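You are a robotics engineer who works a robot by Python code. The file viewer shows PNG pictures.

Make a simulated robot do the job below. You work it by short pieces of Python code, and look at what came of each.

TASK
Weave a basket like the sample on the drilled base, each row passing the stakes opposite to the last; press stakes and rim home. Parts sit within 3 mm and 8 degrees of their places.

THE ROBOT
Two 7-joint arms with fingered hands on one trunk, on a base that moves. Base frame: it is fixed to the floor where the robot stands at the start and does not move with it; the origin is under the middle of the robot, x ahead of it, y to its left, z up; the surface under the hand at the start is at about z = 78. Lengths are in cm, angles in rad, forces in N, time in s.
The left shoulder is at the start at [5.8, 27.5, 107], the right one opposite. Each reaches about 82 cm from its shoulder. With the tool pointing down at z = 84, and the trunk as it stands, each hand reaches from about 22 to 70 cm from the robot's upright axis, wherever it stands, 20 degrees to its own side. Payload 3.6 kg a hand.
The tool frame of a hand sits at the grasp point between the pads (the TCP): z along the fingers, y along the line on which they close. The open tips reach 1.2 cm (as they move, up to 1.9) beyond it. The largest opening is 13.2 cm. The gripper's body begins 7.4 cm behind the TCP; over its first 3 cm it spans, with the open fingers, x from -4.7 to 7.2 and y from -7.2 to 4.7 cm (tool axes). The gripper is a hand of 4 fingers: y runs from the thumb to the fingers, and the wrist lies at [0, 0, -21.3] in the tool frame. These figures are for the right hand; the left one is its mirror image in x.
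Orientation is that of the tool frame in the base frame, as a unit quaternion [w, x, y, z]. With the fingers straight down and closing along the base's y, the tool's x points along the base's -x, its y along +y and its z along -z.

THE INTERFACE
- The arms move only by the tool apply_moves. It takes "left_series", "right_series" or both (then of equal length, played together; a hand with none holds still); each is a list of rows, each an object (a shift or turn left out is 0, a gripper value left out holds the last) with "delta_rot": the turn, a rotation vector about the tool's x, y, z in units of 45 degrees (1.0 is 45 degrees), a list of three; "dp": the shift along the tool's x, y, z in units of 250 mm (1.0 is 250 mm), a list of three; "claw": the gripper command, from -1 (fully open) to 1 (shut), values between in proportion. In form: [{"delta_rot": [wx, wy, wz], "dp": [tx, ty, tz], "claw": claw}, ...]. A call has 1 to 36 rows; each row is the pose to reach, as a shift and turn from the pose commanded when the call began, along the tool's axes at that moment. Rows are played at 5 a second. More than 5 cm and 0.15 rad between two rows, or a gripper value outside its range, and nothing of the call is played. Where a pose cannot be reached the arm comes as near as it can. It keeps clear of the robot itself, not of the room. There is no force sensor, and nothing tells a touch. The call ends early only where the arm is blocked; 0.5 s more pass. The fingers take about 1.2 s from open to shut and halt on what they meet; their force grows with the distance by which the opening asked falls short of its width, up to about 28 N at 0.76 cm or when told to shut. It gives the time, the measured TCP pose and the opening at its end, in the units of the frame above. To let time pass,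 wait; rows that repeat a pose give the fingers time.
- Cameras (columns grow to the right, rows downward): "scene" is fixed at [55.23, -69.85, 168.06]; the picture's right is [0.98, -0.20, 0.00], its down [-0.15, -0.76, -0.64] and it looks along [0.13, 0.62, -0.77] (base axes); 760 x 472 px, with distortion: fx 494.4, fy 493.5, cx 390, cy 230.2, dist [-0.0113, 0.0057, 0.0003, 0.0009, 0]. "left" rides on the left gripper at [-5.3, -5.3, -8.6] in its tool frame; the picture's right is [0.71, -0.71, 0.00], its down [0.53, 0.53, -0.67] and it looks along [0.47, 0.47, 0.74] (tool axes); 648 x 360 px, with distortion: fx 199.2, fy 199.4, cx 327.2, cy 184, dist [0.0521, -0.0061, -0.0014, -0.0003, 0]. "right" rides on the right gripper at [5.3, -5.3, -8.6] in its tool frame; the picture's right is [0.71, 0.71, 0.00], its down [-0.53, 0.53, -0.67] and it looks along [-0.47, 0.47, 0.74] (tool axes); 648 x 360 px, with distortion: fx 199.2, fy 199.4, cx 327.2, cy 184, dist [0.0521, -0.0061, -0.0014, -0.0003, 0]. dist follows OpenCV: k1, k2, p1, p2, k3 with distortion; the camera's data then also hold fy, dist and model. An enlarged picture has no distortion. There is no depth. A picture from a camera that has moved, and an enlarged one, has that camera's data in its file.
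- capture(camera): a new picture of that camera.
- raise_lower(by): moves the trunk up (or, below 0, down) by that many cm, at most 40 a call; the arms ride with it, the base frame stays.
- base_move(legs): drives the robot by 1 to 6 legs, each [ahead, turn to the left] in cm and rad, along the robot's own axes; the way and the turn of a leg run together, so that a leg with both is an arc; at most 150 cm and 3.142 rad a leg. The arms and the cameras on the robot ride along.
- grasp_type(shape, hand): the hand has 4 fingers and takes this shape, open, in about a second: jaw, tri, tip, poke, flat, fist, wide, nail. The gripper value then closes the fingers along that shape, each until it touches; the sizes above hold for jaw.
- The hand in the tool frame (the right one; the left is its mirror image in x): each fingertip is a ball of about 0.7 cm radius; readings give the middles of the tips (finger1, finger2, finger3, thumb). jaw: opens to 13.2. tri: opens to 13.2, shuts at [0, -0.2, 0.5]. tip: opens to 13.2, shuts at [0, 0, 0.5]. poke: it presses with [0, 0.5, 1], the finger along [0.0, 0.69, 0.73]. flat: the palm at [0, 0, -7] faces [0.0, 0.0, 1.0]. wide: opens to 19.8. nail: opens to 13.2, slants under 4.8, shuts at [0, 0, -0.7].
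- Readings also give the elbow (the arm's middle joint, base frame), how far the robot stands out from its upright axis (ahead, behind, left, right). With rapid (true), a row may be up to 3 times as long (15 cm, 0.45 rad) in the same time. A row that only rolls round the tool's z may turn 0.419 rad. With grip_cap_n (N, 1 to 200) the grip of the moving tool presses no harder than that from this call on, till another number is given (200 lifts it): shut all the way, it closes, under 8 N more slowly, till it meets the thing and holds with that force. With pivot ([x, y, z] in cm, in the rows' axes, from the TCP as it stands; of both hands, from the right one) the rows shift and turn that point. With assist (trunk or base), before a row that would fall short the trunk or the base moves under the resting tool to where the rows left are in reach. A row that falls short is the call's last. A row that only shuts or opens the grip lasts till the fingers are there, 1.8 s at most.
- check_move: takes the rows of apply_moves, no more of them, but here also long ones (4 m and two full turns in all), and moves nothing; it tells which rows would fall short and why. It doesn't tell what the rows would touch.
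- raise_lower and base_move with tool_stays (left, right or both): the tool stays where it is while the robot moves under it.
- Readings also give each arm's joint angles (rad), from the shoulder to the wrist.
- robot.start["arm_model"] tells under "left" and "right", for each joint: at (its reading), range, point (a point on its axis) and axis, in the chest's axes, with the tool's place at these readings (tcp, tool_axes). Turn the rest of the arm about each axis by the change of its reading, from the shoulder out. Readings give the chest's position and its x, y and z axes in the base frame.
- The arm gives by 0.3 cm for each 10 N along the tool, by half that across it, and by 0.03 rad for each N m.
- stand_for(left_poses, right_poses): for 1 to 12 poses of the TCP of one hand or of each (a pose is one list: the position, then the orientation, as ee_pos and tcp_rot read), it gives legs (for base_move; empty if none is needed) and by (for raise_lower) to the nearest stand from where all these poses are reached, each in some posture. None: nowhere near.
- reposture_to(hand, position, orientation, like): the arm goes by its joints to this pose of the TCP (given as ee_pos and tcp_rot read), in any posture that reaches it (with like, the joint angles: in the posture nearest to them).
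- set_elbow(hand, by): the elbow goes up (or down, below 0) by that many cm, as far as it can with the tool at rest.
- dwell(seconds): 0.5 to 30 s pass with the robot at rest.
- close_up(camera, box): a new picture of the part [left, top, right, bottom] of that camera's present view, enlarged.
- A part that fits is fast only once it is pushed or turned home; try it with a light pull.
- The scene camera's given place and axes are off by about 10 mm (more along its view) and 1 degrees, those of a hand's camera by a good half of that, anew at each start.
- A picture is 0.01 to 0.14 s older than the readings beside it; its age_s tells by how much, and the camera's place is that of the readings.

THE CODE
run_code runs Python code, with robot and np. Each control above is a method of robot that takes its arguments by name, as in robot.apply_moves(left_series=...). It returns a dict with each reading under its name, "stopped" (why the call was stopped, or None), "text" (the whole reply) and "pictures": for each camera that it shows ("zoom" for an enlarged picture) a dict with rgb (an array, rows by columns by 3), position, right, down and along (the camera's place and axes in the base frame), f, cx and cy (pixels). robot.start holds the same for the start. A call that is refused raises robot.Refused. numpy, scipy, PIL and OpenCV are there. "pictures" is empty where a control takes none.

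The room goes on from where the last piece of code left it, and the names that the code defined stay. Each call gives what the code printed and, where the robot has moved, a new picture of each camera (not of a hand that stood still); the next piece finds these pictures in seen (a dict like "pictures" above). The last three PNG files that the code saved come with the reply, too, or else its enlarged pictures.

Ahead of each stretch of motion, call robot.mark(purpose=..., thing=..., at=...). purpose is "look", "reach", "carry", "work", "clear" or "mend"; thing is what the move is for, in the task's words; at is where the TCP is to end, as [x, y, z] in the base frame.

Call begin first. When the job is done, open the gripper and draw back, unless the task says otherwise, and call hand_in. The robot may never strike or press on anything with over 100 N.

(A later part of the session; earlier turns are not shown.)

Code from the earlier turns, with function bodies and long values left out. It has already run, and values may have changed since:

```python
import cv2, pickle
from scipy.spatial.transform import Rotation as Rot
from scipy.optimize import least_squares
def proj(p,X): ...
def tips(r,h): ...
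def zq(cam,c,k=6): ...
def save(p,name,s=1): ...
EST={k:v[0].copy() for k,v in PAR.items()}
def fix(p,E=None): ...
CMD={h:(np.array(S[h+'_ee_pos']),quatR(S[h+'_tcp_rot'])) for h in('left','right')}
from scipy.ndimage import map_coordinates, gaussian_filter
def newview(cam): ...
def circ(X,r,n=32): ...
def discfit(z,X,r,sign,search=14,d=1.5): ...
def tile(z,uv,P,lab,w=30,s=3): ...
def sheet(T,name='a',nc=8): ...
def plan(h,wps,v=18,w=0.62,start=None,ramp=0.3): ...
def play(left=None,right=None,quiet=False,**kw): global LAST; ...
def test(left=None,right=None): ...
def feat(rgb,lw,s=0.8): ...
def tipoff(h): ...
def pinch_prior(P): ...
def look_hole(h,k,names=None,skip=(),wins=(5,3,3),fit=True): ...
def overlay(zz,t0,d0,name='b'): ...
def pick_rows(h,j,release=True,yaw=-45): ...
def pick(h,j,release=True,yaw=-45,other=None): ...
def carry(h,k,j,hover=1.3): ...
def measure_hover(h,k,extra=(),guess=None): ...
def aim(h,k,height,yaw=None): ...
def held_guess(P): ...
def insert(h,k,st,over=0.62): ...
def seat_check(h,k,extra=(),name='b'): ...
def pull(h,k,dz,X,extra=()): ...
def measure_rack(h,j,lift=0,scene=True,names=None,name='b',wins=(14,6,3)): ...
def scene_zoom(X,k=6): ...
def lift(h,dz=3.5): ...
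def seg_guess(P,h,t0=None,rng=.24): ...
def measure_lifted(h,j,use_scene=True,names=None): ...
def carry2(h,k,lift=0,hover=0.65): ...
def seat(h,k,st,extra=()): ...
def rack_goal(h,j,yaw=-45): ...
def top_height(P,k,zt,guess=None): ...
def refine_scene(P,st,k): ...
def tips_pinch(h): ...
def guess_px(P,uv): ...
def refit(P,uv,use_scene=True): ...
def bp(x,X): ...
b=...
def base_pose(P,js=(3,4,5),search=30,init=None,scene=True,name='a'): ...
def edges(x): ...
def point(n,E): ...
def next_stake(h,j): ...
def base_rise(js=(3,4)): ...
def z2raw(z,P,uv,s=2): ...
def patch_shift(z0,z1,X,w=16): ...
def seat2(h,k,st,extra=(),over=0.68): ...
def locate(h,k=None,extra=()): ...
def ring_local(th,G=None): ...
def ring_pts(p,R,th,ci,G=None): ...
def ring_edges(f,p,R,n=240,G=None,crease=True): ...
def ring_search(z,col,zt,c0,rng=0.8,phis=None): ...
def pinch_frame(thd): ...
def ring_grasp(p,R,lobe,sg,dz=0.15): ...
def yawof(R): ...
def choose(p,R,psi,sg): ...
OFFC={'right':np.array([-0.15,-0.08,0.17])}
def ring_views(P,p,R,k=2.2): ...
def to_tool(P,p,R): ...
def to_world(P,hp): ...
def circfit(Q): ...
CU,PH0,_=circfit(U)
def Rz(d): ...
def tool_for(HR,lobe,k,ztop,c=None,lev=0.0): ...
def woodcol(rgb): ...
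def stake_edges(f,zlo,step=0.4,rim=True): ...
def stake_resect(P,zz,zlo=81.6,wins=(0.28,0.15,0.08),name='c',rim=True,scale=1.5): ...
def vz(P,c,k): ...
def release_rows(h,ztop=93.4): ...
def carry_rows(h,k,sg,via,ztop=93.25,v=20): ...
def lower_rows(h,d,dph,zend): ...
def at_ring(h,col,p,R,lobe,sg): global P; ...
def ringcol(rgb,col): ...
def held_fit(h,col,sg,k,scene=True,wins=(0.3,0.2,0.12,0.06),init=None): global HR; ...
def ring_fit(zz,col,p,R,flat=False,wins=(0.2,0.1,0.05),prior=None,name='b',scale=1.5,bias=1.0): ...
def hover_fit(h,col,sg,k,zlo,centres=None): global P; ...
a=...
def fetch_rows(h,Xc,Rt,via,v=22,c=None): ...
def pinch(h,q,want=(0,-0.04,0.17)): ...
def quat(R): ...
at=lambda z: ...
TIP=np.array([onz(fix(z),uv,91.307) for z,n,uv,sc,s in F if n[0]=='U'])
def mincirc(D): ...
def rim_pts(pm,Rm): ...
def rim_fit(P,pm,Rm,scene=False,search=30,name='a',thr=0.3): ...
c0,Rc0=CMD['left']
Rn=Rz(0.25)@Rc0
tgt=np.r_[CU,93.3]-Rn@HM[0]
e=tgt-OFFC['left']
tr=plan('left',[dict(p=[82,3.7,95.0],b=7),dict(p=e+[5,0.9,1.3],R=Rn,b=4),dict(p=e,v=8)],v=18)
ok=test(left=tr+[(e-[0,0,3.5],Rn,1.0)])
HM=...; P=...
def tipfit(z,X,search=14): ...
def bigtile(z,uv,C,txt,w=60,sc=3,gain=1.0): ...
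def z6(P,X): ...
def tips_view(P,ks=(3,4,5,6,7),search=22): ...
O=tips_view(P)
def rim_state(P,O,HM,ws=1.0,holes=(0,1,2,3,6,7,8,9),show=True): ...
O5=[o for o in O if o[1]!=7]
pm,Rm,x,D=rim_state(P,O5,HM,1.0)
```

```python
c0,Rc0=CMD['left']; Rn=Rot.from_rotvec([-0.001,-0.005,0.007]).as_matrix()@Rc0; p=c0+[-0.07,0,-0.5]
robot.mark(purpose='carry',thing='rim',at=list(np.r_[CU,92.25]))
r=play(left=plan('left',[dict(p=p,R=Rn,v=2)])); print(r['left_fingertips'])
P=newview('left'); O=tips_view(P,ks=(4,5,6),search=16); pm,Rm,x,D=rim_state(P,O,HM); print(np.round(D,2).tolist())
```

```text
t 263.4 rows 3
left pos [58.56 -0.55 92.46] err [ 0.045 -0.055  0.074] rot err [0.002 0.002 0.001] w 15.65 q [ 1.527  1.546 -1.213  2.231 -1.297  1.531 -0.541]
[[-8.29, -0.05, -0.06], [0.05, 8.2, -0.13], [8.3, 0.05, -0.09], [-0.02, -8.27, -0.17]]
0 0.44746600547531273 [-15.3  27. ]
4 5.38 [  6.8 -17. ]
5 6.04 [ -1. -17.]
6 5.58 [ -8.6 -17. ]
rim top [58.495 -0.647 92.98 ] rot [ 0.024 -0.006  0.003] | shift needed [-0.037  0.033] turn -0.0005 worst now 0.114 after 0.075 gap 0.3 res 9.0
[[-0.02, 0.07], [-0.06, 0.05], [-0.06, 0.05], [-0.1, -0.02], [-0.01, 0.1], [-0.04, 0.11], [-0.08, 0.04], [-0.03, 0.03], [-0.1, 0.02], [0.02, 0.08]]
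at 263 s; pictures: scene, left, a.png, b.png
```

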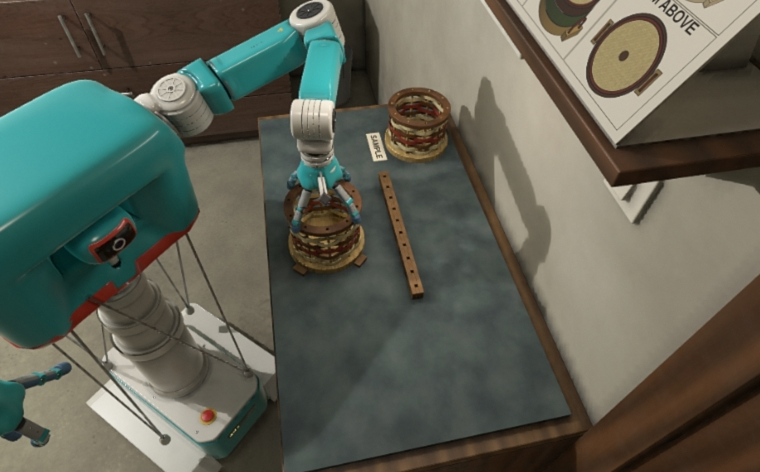

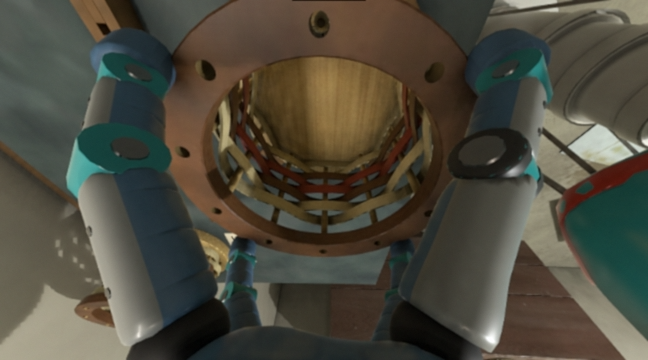

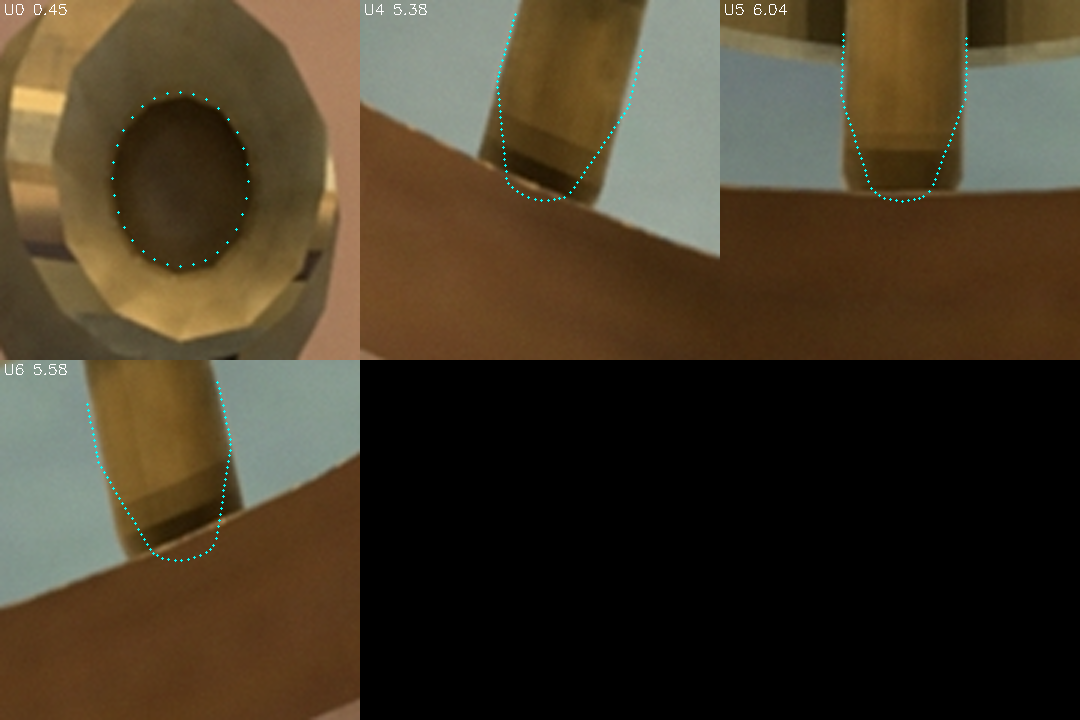

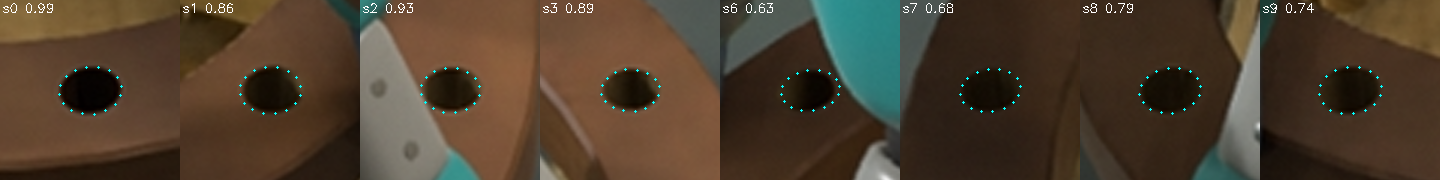

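```python
EST['V'+P['view']]=np.zeros(6)
z=z6(P,TIP[0]); uv,sc,s,C=discfit(z,TIP[0],0.14,1,search=45); print(sc,s)
pm,Rm,x,D=rim_state(P,[(z,0,uv)],HM,show=False); print(np.round(D,2).tolist())
H=rim_pts(pm,Rm); f=fix(z)
save(bigtile(z,uv,[C,proj(f,circ(H[0],0.335)),proj(f,circ(H[0]-1.2*Rm[:,2],0.335))],'',w=110,sc=4,gain=1.5),'a')
```

```text
0.6200419910822754 [-14.9  29.2]
rim top [58.491 -0.613 92.806] rot [-0.003 -0.     0.005] | shift needed [-0.025  0.03 ] turn -0.0024 worst now 0.106 after 0.076 gap 0.28 res 2.4
[[-0.02, 0.07], [-0.06, 0.04], [-0.06, 0.04], [-0.08, -0.03], [0.01, 0.09], [-0.01, 0.1], [-0.06, 0.04], [-0.02, 0.04], [-0.09, 0.04], [0.02, 0.08]]
at 263 s; pictures: a.png
```

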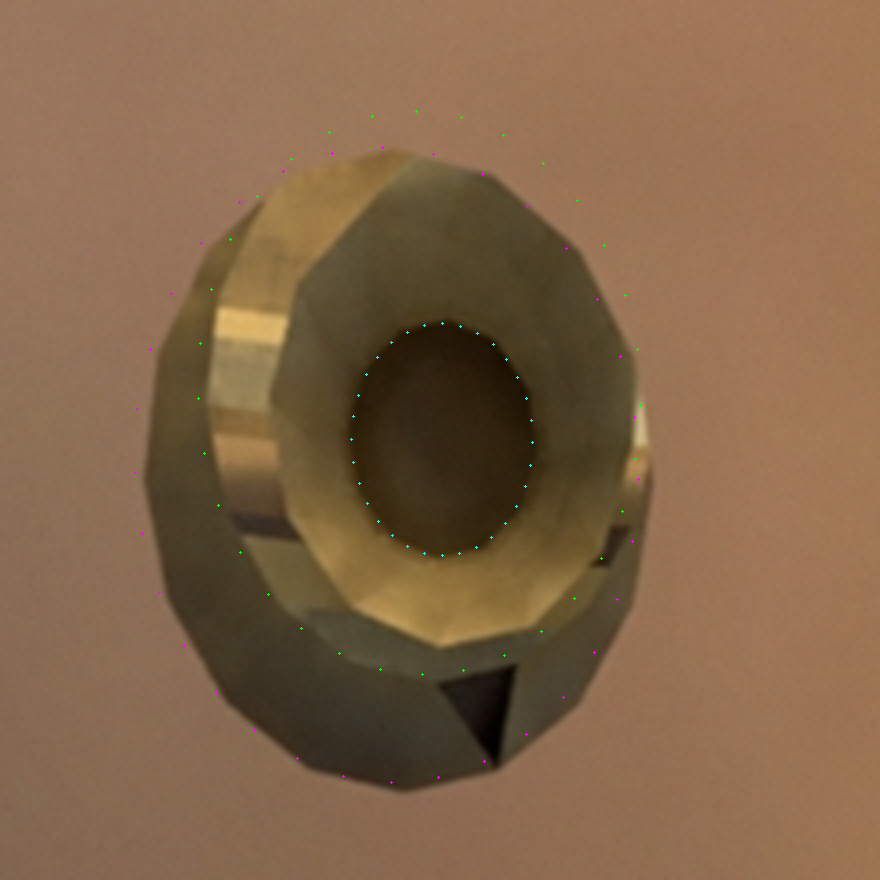

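```python
def rim_scene(z0,show='b',holes=(0,1,2,3,6,7,8,9),name2='c'):
    """height and tilt of the rim from the scene camera, its centre taken over the stakes"""
    global ZS
    zs=scene_zoom(np.r_[CU,91],6); ZS=zs; fs=fix(zs); pm=np.r_[CU,z0]; Rm=np.eye(3); H=rim_pts(pm,Rm); S=[];T=[]
    for k in holes:
        uv,sc,s,C=discfit(zs,H[k],0.335,1,search=12); T.append(tile(zs,uv,C,'s%d %.2f'%(k,sc)))
        if sc>0.3: S.append((k,uv))
    if show: sheet(T,show)
    un=lambda x:(pm+x[:3],Rot.from_rotvec(x[3:]).as_matrix())
    res=lambda x:np.r_[np.concatenate([(proj(fs,rim_pts(*un(x))[k]+[-0.02,0,0])[0]-uv)/0.5 for k,uv in S]),x[1]/0.01]
    s=least_squares(res,np.zeros(6),loss='soft_l1',x_scale=[.02]*3+[.002]*3); pm,Rm=un(s.x)
    print('scene: rim top',pm,'rot',s.x[3:],'n',len(S),'res %.1f'%np.abs(s.fun).max())
    if name2: save(zs,name2,2)
    return pm,Rm
rim_scene(92.8,show=None,name2=None)
c0,Rc0=CMD['left']; p=c0+[-0.02,0.025,-0.9]
robot.mark(purpose='carry',thing='rim',at=list(np.r_[CU,91.4]))
r=play(left=plan('left',[dict(p=p,v=1.5)])); print(r['left_fingertips'])
pm,Rm=rim_scene(91.95)
P=newview('left'); a,b=to_world(P,HM); a,b=rim_fit(P,a,b,search=16,name=None); print(to_tool(P,a,b)[0],HM[0])
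z=z6(P,TIP[0]); save(z,'a',1.5)
```

```text
scene: rim top [58.489 -0.563 92.753] rot [-0.002  0.001  0.006] n 8 res 3.0
t 264.8 rows 5
left pos [58.51 -0.55 92.02] err [ 0.015 -0.08   0.534] rot err [ 0.006 -0.01   0.001] w 12.74 q [ 1.518  1.536 -1.216  2.234 -1.318  1.527 -0.531]
[[-7.23, -0.03, 0.49], [0.0, 6.98, 0.48], [7.46, 0.0, 0.42], [0.04, -7.42, 0.4]]
scene: rim top [58.496 -0.564 91.312] rot [-0.006  0.013  0.012] n 8 res 27.8
Traceback (most recent call last):
  File "code148", line 20, in <module>
    P=newview('left'); a,b=to_world(P,HM); a,b=rim_fit(P,a,b,search=16,name=None); print(to_tool(P,a,b)[0],HM[0])
                                               ~~~~~~~^^^^^^^^^^^^^^^^^^^^^^^^^^^
  File "code141", line 20, in rim_fit
    s=least_squares(res,np.zeros(6),loss='soft_l1',f_scale=0.7,x_scale=[.02]*3+[.003]*3); pm,Rm=un(s.x)
  File "code141", line 19, in <lambda>
    res=lambda x:np.concatenate([proj(f,rim_pts(*un(x))[k])[0]-uv for f,k,uv in O])
                 ~~~~~~~~~~~~~~^^^^^^^^^^^^^^^^^^^^^^^^^^^^^^^^^^^^^^^^^^^^^^^^^^^^
ValueError: need at least one array to concatenate
at 265 s; pictures: scene, left, b.png, c.png
```

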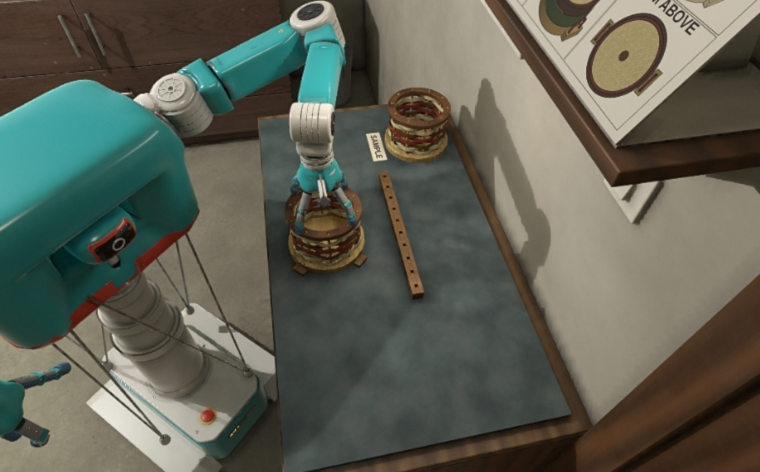

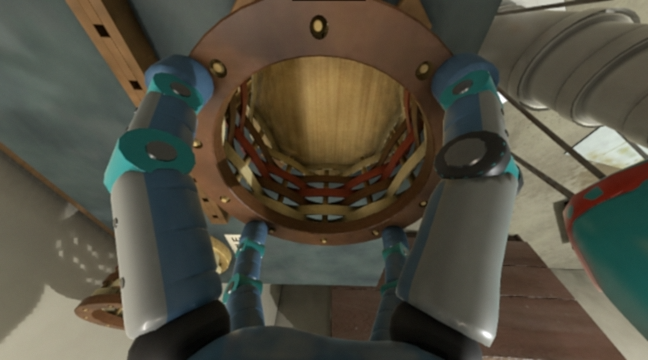

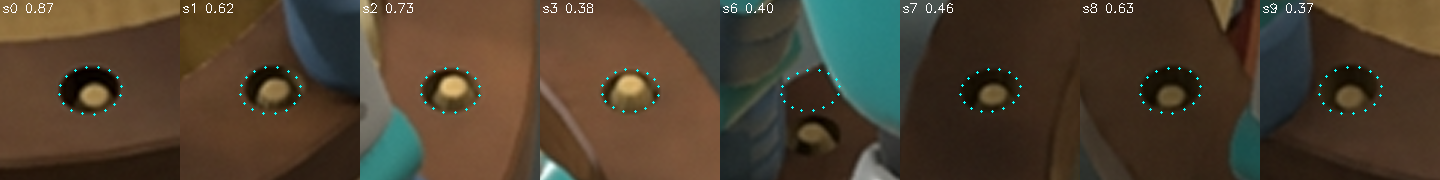

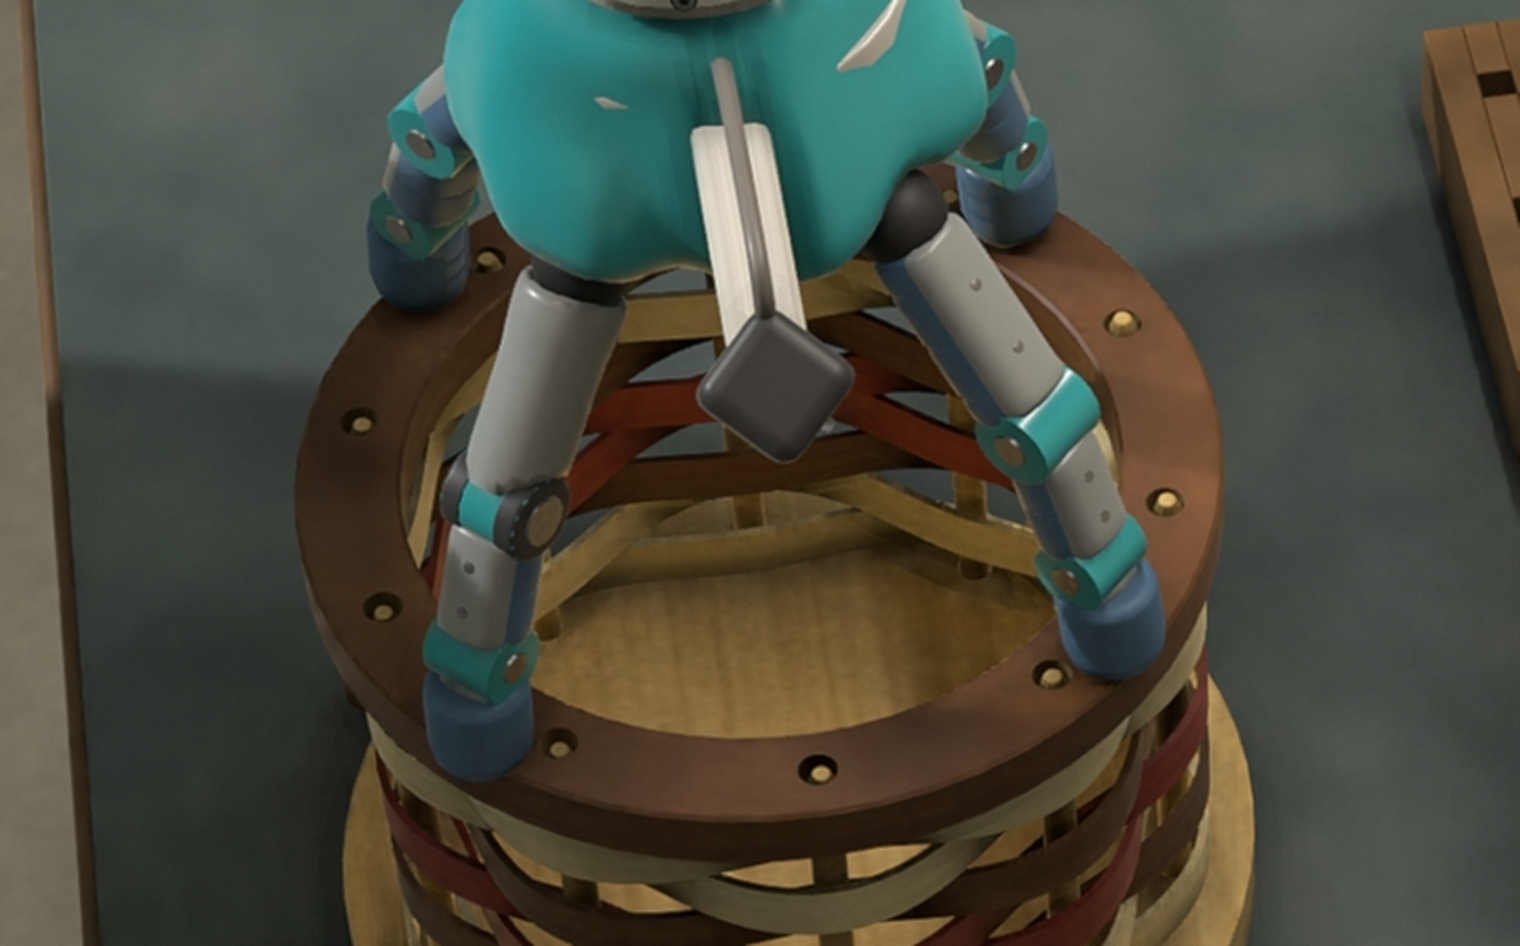

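```python
pm,Rm=rim_scene(91.3,holes=(0,1,2,3,6,7,8,9)); ZS1=ZS
print(np.round(rim_pts(pm,Rm)[:,2],2))
P=newview('left'); a,b=rim_fit(P,pm,Rm,search=30,name='a',thr=0.2); print('rim in tool',to_tool(P,a,b)[0]); print(np.round(rim_pts(a,b)[:,2],2))
print(r['left_fingertips'],tips(r,'left'))
zsm=scene_zoom([86.35,29.6,91],6); save(zsm,'c',2)
```

```text
scene: rim top [58.498 -0.563 91.295] rot [-0.01   0.011  0.011] n 8 res 2.8
[91.36 91.3  91.24 91.2  91.19 91.22 91.28 91.35 91.39 91.4 ]
rim [58.426 -0.515 91.388] rot [-0.015  0.019  0.012] n 9 max px 15.2
rim in tool [0.193 0.133 0.519]
[91.49 91.39 91.29 91.23 91.23 91.29 91.38 91.48 91.54 91.55]
[[-7.23, -0.03, 0.49], [0.0, 6.98, 0.48], [7.46, 0.0, 0.42], [0.04, -7.42, 0.4]] [[63.67  -5.619 91.583]
 [63.392  4.447 91.636]
 [53.178  4.663 91.545]
 [53.305 -5.83  91.517]]
at 265 s; pictures: b.png, a.png, c.png
```

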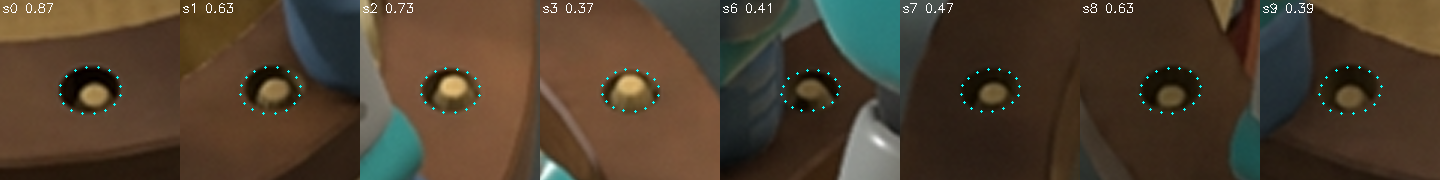

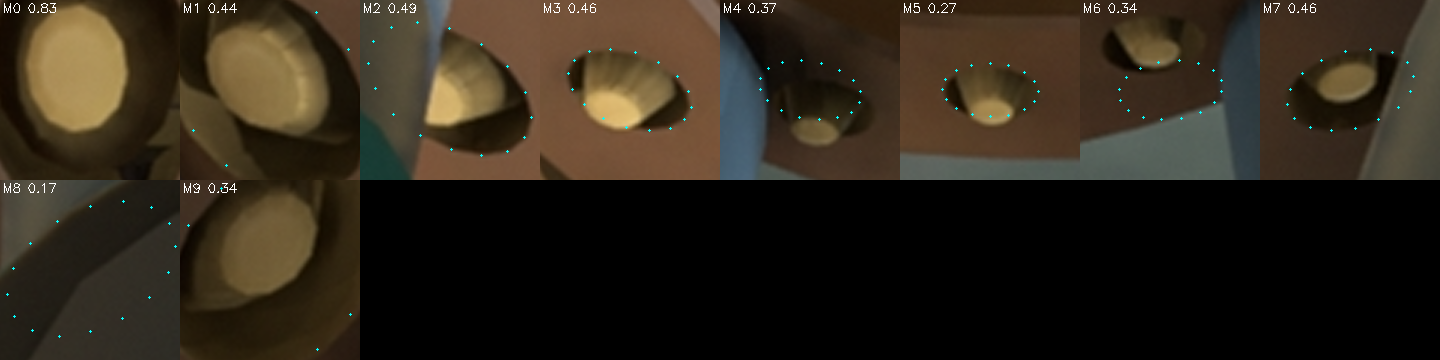

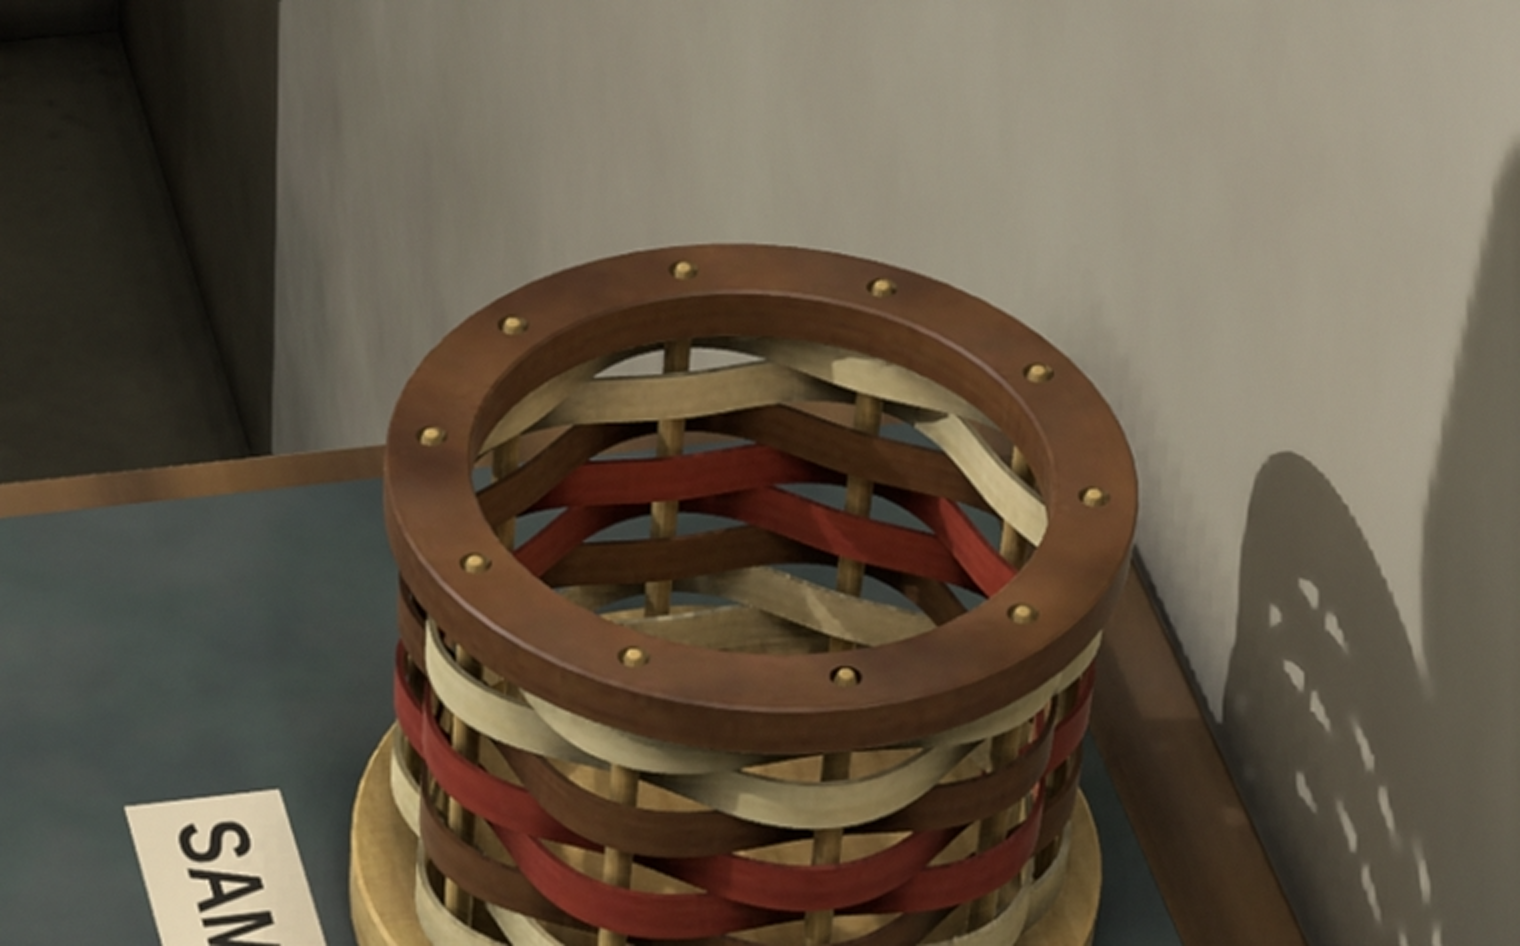

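```python
c0,Rc0=CMD['left']; p=c0+[0,0,-0.7]; Rn=Rot.from_rotvec(0.012*np.array([0.59,-0.81,0])).as_matrix()@Rc0
robot.mark(purpose='work',thing='rim',at=list(np.r_[CU,91.7]))
r=play(left=plan('left',[dict(p=p,R=Rn,v=1.2)])); print(r['left_fingertips'],tips(r,'left'))
pm,Rm=rim_scene(91.2); print(np.round(rim_pts(pm,Rm)[:,2],2))
P=newview('left'); save(vz(P,(320,125),1.4),'a',2)
```

```text
t 265.9 rows 5
left pos [58.49 -0.56 92.  ] err [-0.005 -0.09   1.214] rot err [ 0.005 -0.007  0.001] w 12.71 q [ 1.518  1.529 -1.218  2.234 -1.326  1.536 -0.525]
[[-7.23, -0.03, 0.49], [0.0, 6.9, 0.53], [7.46, 0.0, 0.42], [0.04, -7.42, 0.4]] [[63.653 -5.627 91.568]
 [63.319  4.383 91.627]
 [53.161  4.655 91.52 ]
 [53.289 -5.837 91.431]]
scene: rim top [58.484 -0.564 91.303] rot [-0.004  0.01   0.012] n 8 res 16.6
[91.33 91.29 91.25 91.23 91.24 91.27 91.32 91.36 91.38 91.37]
at 266 s; pictures: scene, b.png, c.png, a.png
```

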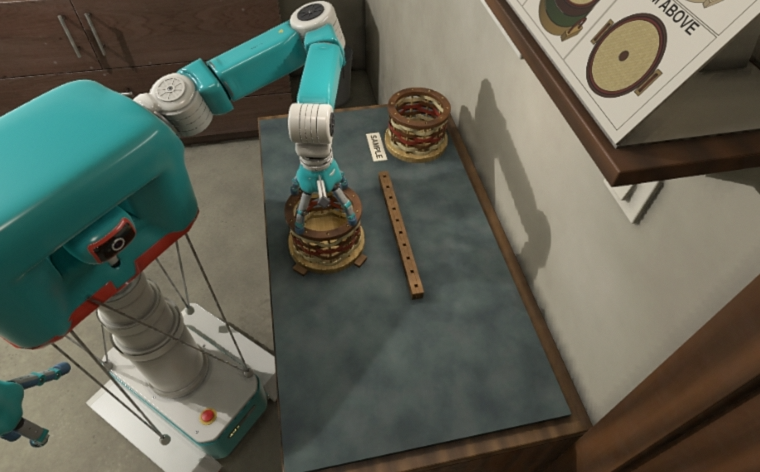

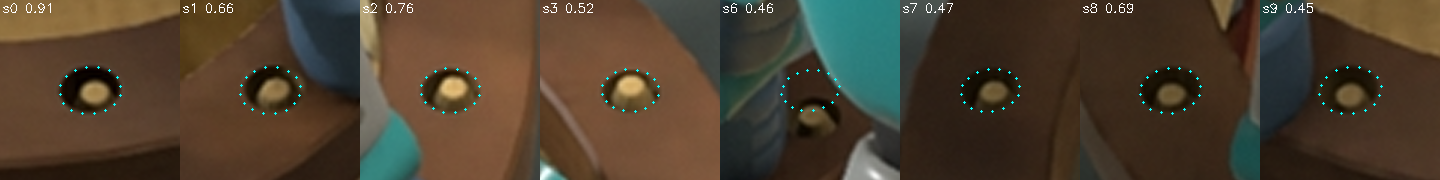

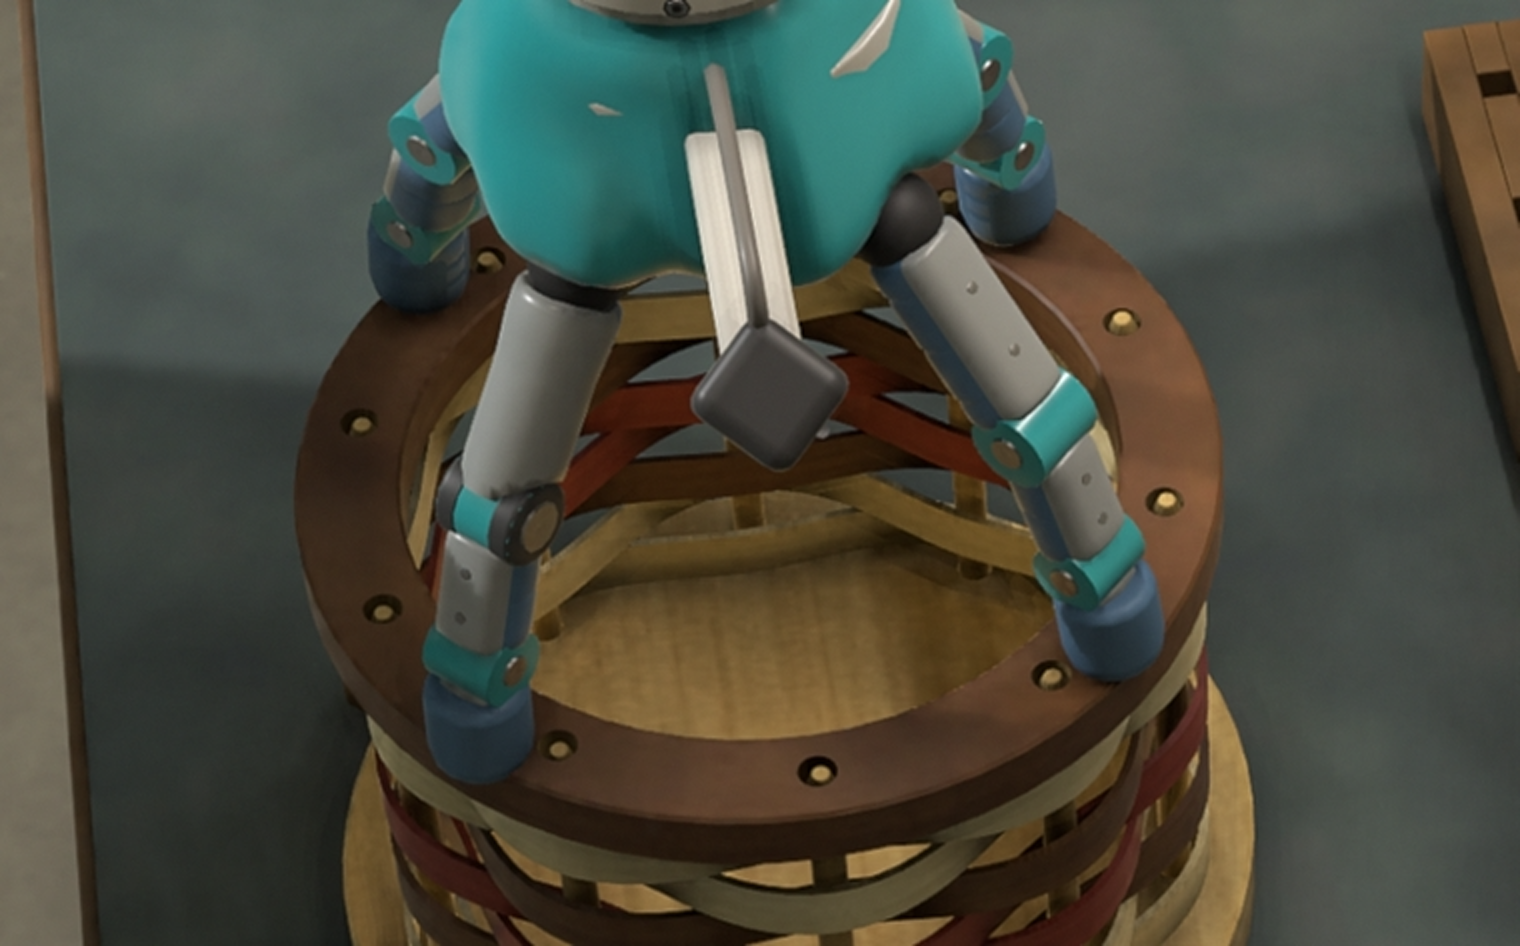

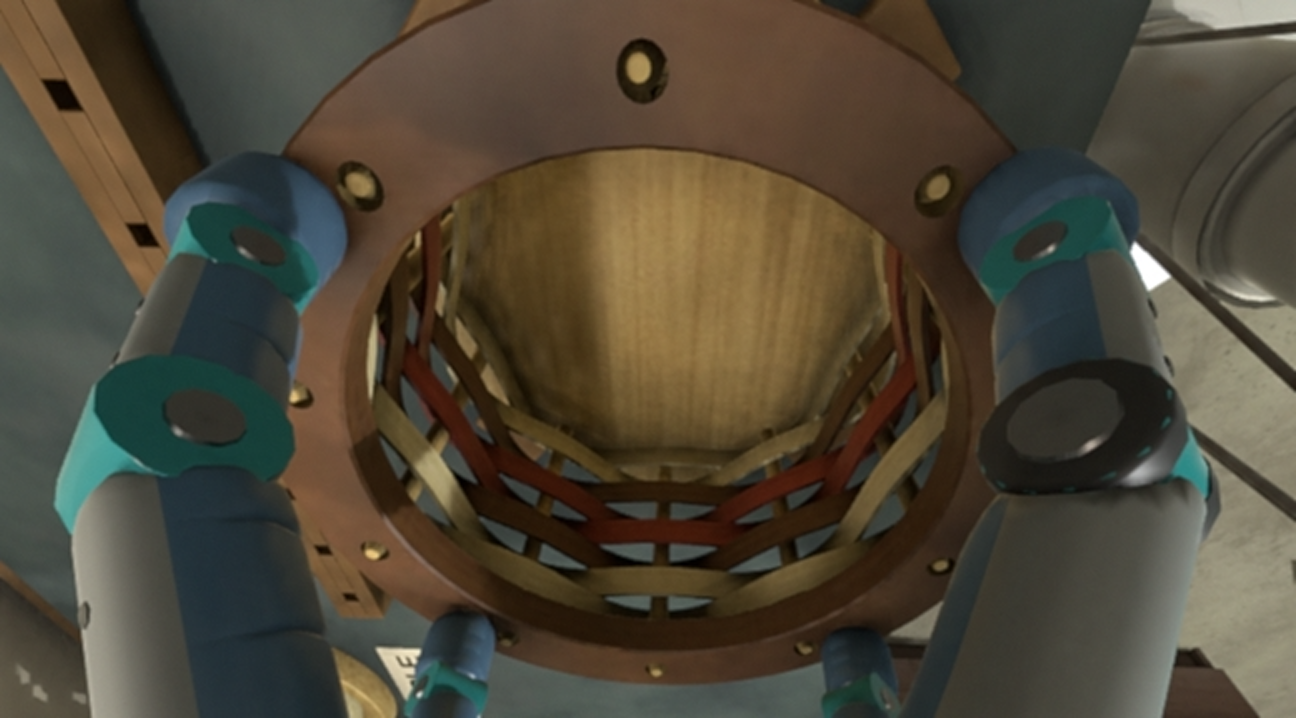

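```python
def hole_tip(z,Xh,Xt,w=14):
    """hole outline (colour edge against the rim) and tip disc, in one enlarged picture"""
    f=fix(z); c=proj(f,Xh)[0]; Pc=proj(f,circ(Xh,0.335)); t=np.roll(Pc,-1,0)-np.roll(Pc,1,0); n=np.c_[t[:,1],-t[:,0]]; n/=np.linalg.norm(n,axis=1)[:,None]; n*=np.sign(((Pc-c)*n).sum(1))[:,None]
    a=np.log(gaussian_filter(z['rgb'].astype(float),(.6,.6,0))+6); g=(a[...,0]-a[...,1])*3+0.5*np.minimum(a.mean(2),np.median(a[int(c[1])-w:int(c[1])+w,int(c[0])-w:int(c[0])+w].mean(2)))
    def sc(S):
        A=Pc+n*1.3+S[:,None]; B=Pc-n*1.3+S[:,None]
        return np.tanh(3*(map_coordinates(g,[A[...,1],A[...,0]],order=1)-map_coordinates(g,[B[...,1],B[...,0]],order=1))).mean(1)
    G=np.array([(i,j) for i in np.arange(-5,5.1,.2) for j in np.arange(-5,5.1,.2)]); v=sc(G); s=G[v.argmax()]
    uv,st,s2,C=discfit(z,Xt,0.14,-1,search=5,d=1.0)
    up=proj(f,Xh+[0,0,0.1])[0]-c; up=up/0.1
    return c+s,uv,(uv-c-s)@up/(up@up),Pc+s,C,v.max(),st
def protr(z,H,Tt,name):
    T=[];out=[]
    for k,(h,t) in enumerate(zip(H,Tt)):
        a,b,d,C1,C2,s1,s2=hole_tip(z,h,t); out.append(d); T.append(bigtile(z,a,[C1,C2],'%d %.2f'%(k,d),w=18,sc=8,gain=1.5))
    save(np.vstack([np.hstack(T[:5]),np.hstack(T[5:])]),name); print(np.round(out,2)); return np.array(out)
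Sx=np.array([point(('S',k),EST) for k in range(10)]); print(Sx[0])
protr(zsm,Sx-[0,0,0.2],Sx,'a'); protr(ZS,rim_pts(pm,Rm),TIP,'b')
save(bigtile(ZS,proj(fix(ZS),np.r_[CU[0],CU[1]-7.5,89.8])[0],[],'',w=150,sc=5,gain=1.5)[400:1100],'c')
```

```text
[82.262 23.897 91.299]
[0.07 0.08 0.08 0.08 0.07 0.07 0.08 0.09 0.08 0.08]
[ 0.05  0.01  0.05  0.11  0.19 -0.23  0.17 -0.02 -0.05 -0.06]
at 266 s; pictures: a.png, b.png, c.png
```

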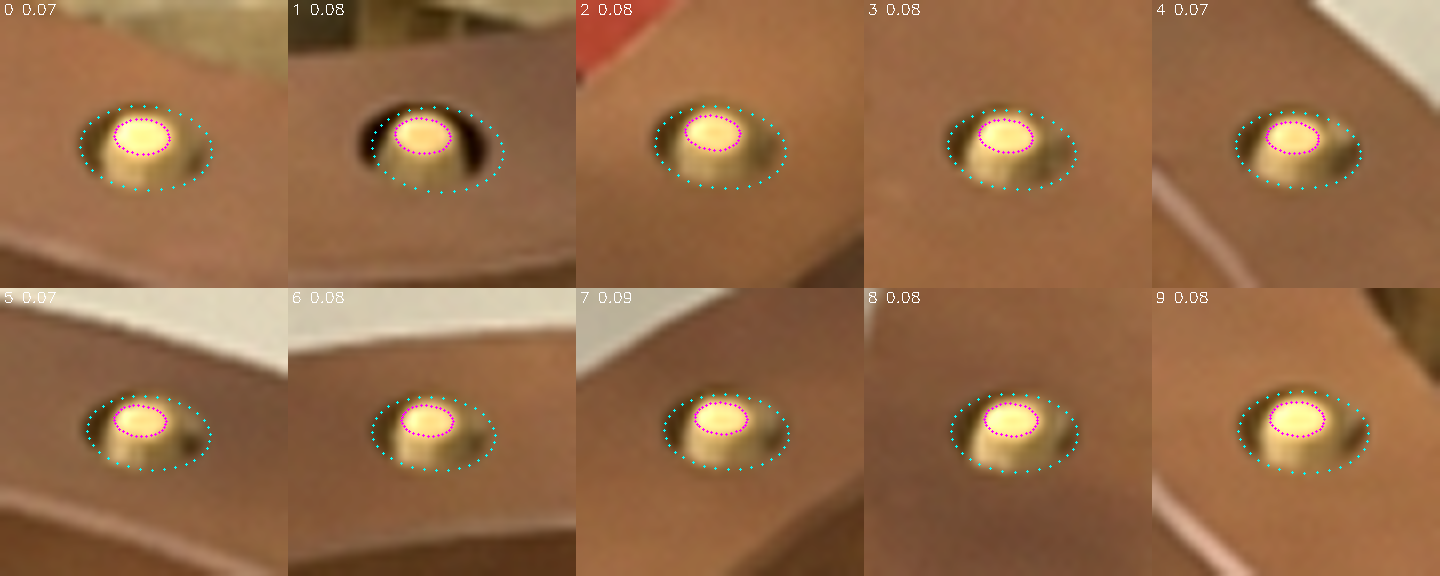

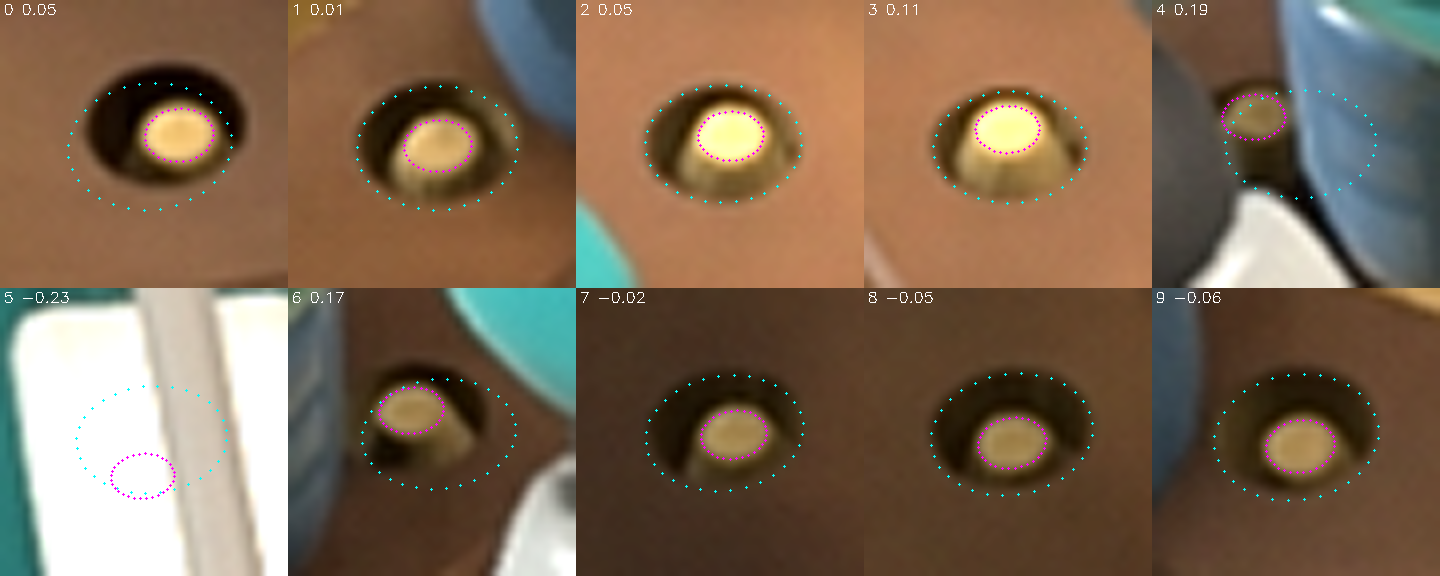

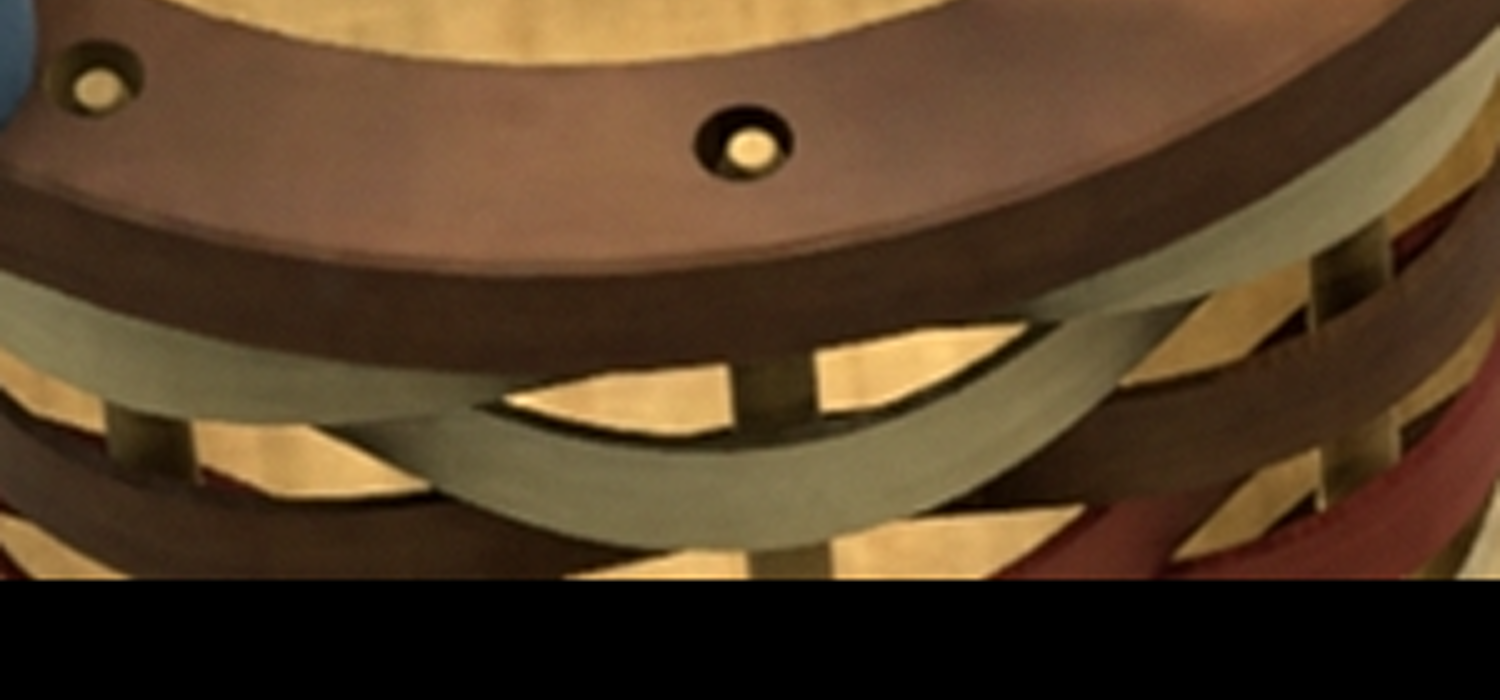

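```python
ZS2=ZS
c0,Rc0=CMD['left']; p=c0+[0,0,-0.55]; Rn=Rot.from_rotvec(0.03*np.array([0.59,-0.81,0])).as_matrix()@Rc0
robot.mark(purpose='work',thing='rim',at=list(np.r_[CU,91.8]))
r=play(left=plan('left',[dict(p=p,R=Rn,v=1.0)],w=0.06)); print(r['left_fingertips'],tips(r,'left'))
pm,Rm=rim_scene(91.25,holes=(0,1,2,3,7,8,9)); print(np.round(rim_pts(pm,Rm)[:,2],2))
H=rim_pts(pm,Rm)
for k in(0,1,2,3,7,8,9): print(k,patch_shift(ZS1,ZS,H[k]+np.r_[(H[k,:2]-CU)/7*0.6,0],w=9),patch_shift(ZS2,ZS,H[k]+np.r_[(H[k,:2]-CU)/7*0.6,0],w=9))
protr(ZS,H,TIP,'b')
```

```text
t 267.0 rows 5
left pos [58.4  -0.68 91.91] err [-0.095 -0.21   1.674] rot err [-0.005 -0.005 -0.002] w 12.69 q [ 1.522  1.517 -1.218  2.239 -1.344  1.55  -0.506]
[[-7.23, -0.03, 0.49], [0.04, 7.02, 0.46], [7.46, 0.0, 0.42], [0.01, -7.4, 0.31]] [[63.559 -5.757 91.554]
 [63.301  4.365 91.761]
 [53.097  4.554 91.352]
 [53.231 -5.946 91.272]]
scene: rim top [58.472 -0.564 91.268] rot [0.    0.    0.012] n 7 res 2.7
[91.27 91.26 91.27 91.27 91.27 91.27 91.27 91.27 91.27 91.27]
0 (array([-0.875,  3.   ]), 0.9898406267166138) (array([-0.375,  2.125]), 0.9901212453842163)
1 (array([-0.5,  1. ]), 0.9748426675796509) (array([0. , 0.5]), 0.989425539970398)
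2 (array([-0.75, -0.5 ]), 0.9741151332855225) (array([-0.5,  0. ]), 0.9772864580154419)
3 (array([-0.75 , -1.875]), 0.9106746315956116) (array([-0.625, -1.25 ]), 0.9404383301734924)
7 (array([-0.375,  2.   ]), 0.9740466475486755) (array([-0.25,  1.25]), 0.9801153540611267)
8 (array([0.125, 3.5  ]), 0.950431764125824) (array([0.125, 2.375]), 0.9453731775283813)
9 (array([0.375, 3.875]), 0.965853750705719) (array([0.25, 2.75]), 0.956329345703125)
[-0.04  0.03  0.03  0.02  0.05 -0.4  -0.18  0.01  0.04  0.01]
at 267 s; pictures: scene, c.png, b.png
```

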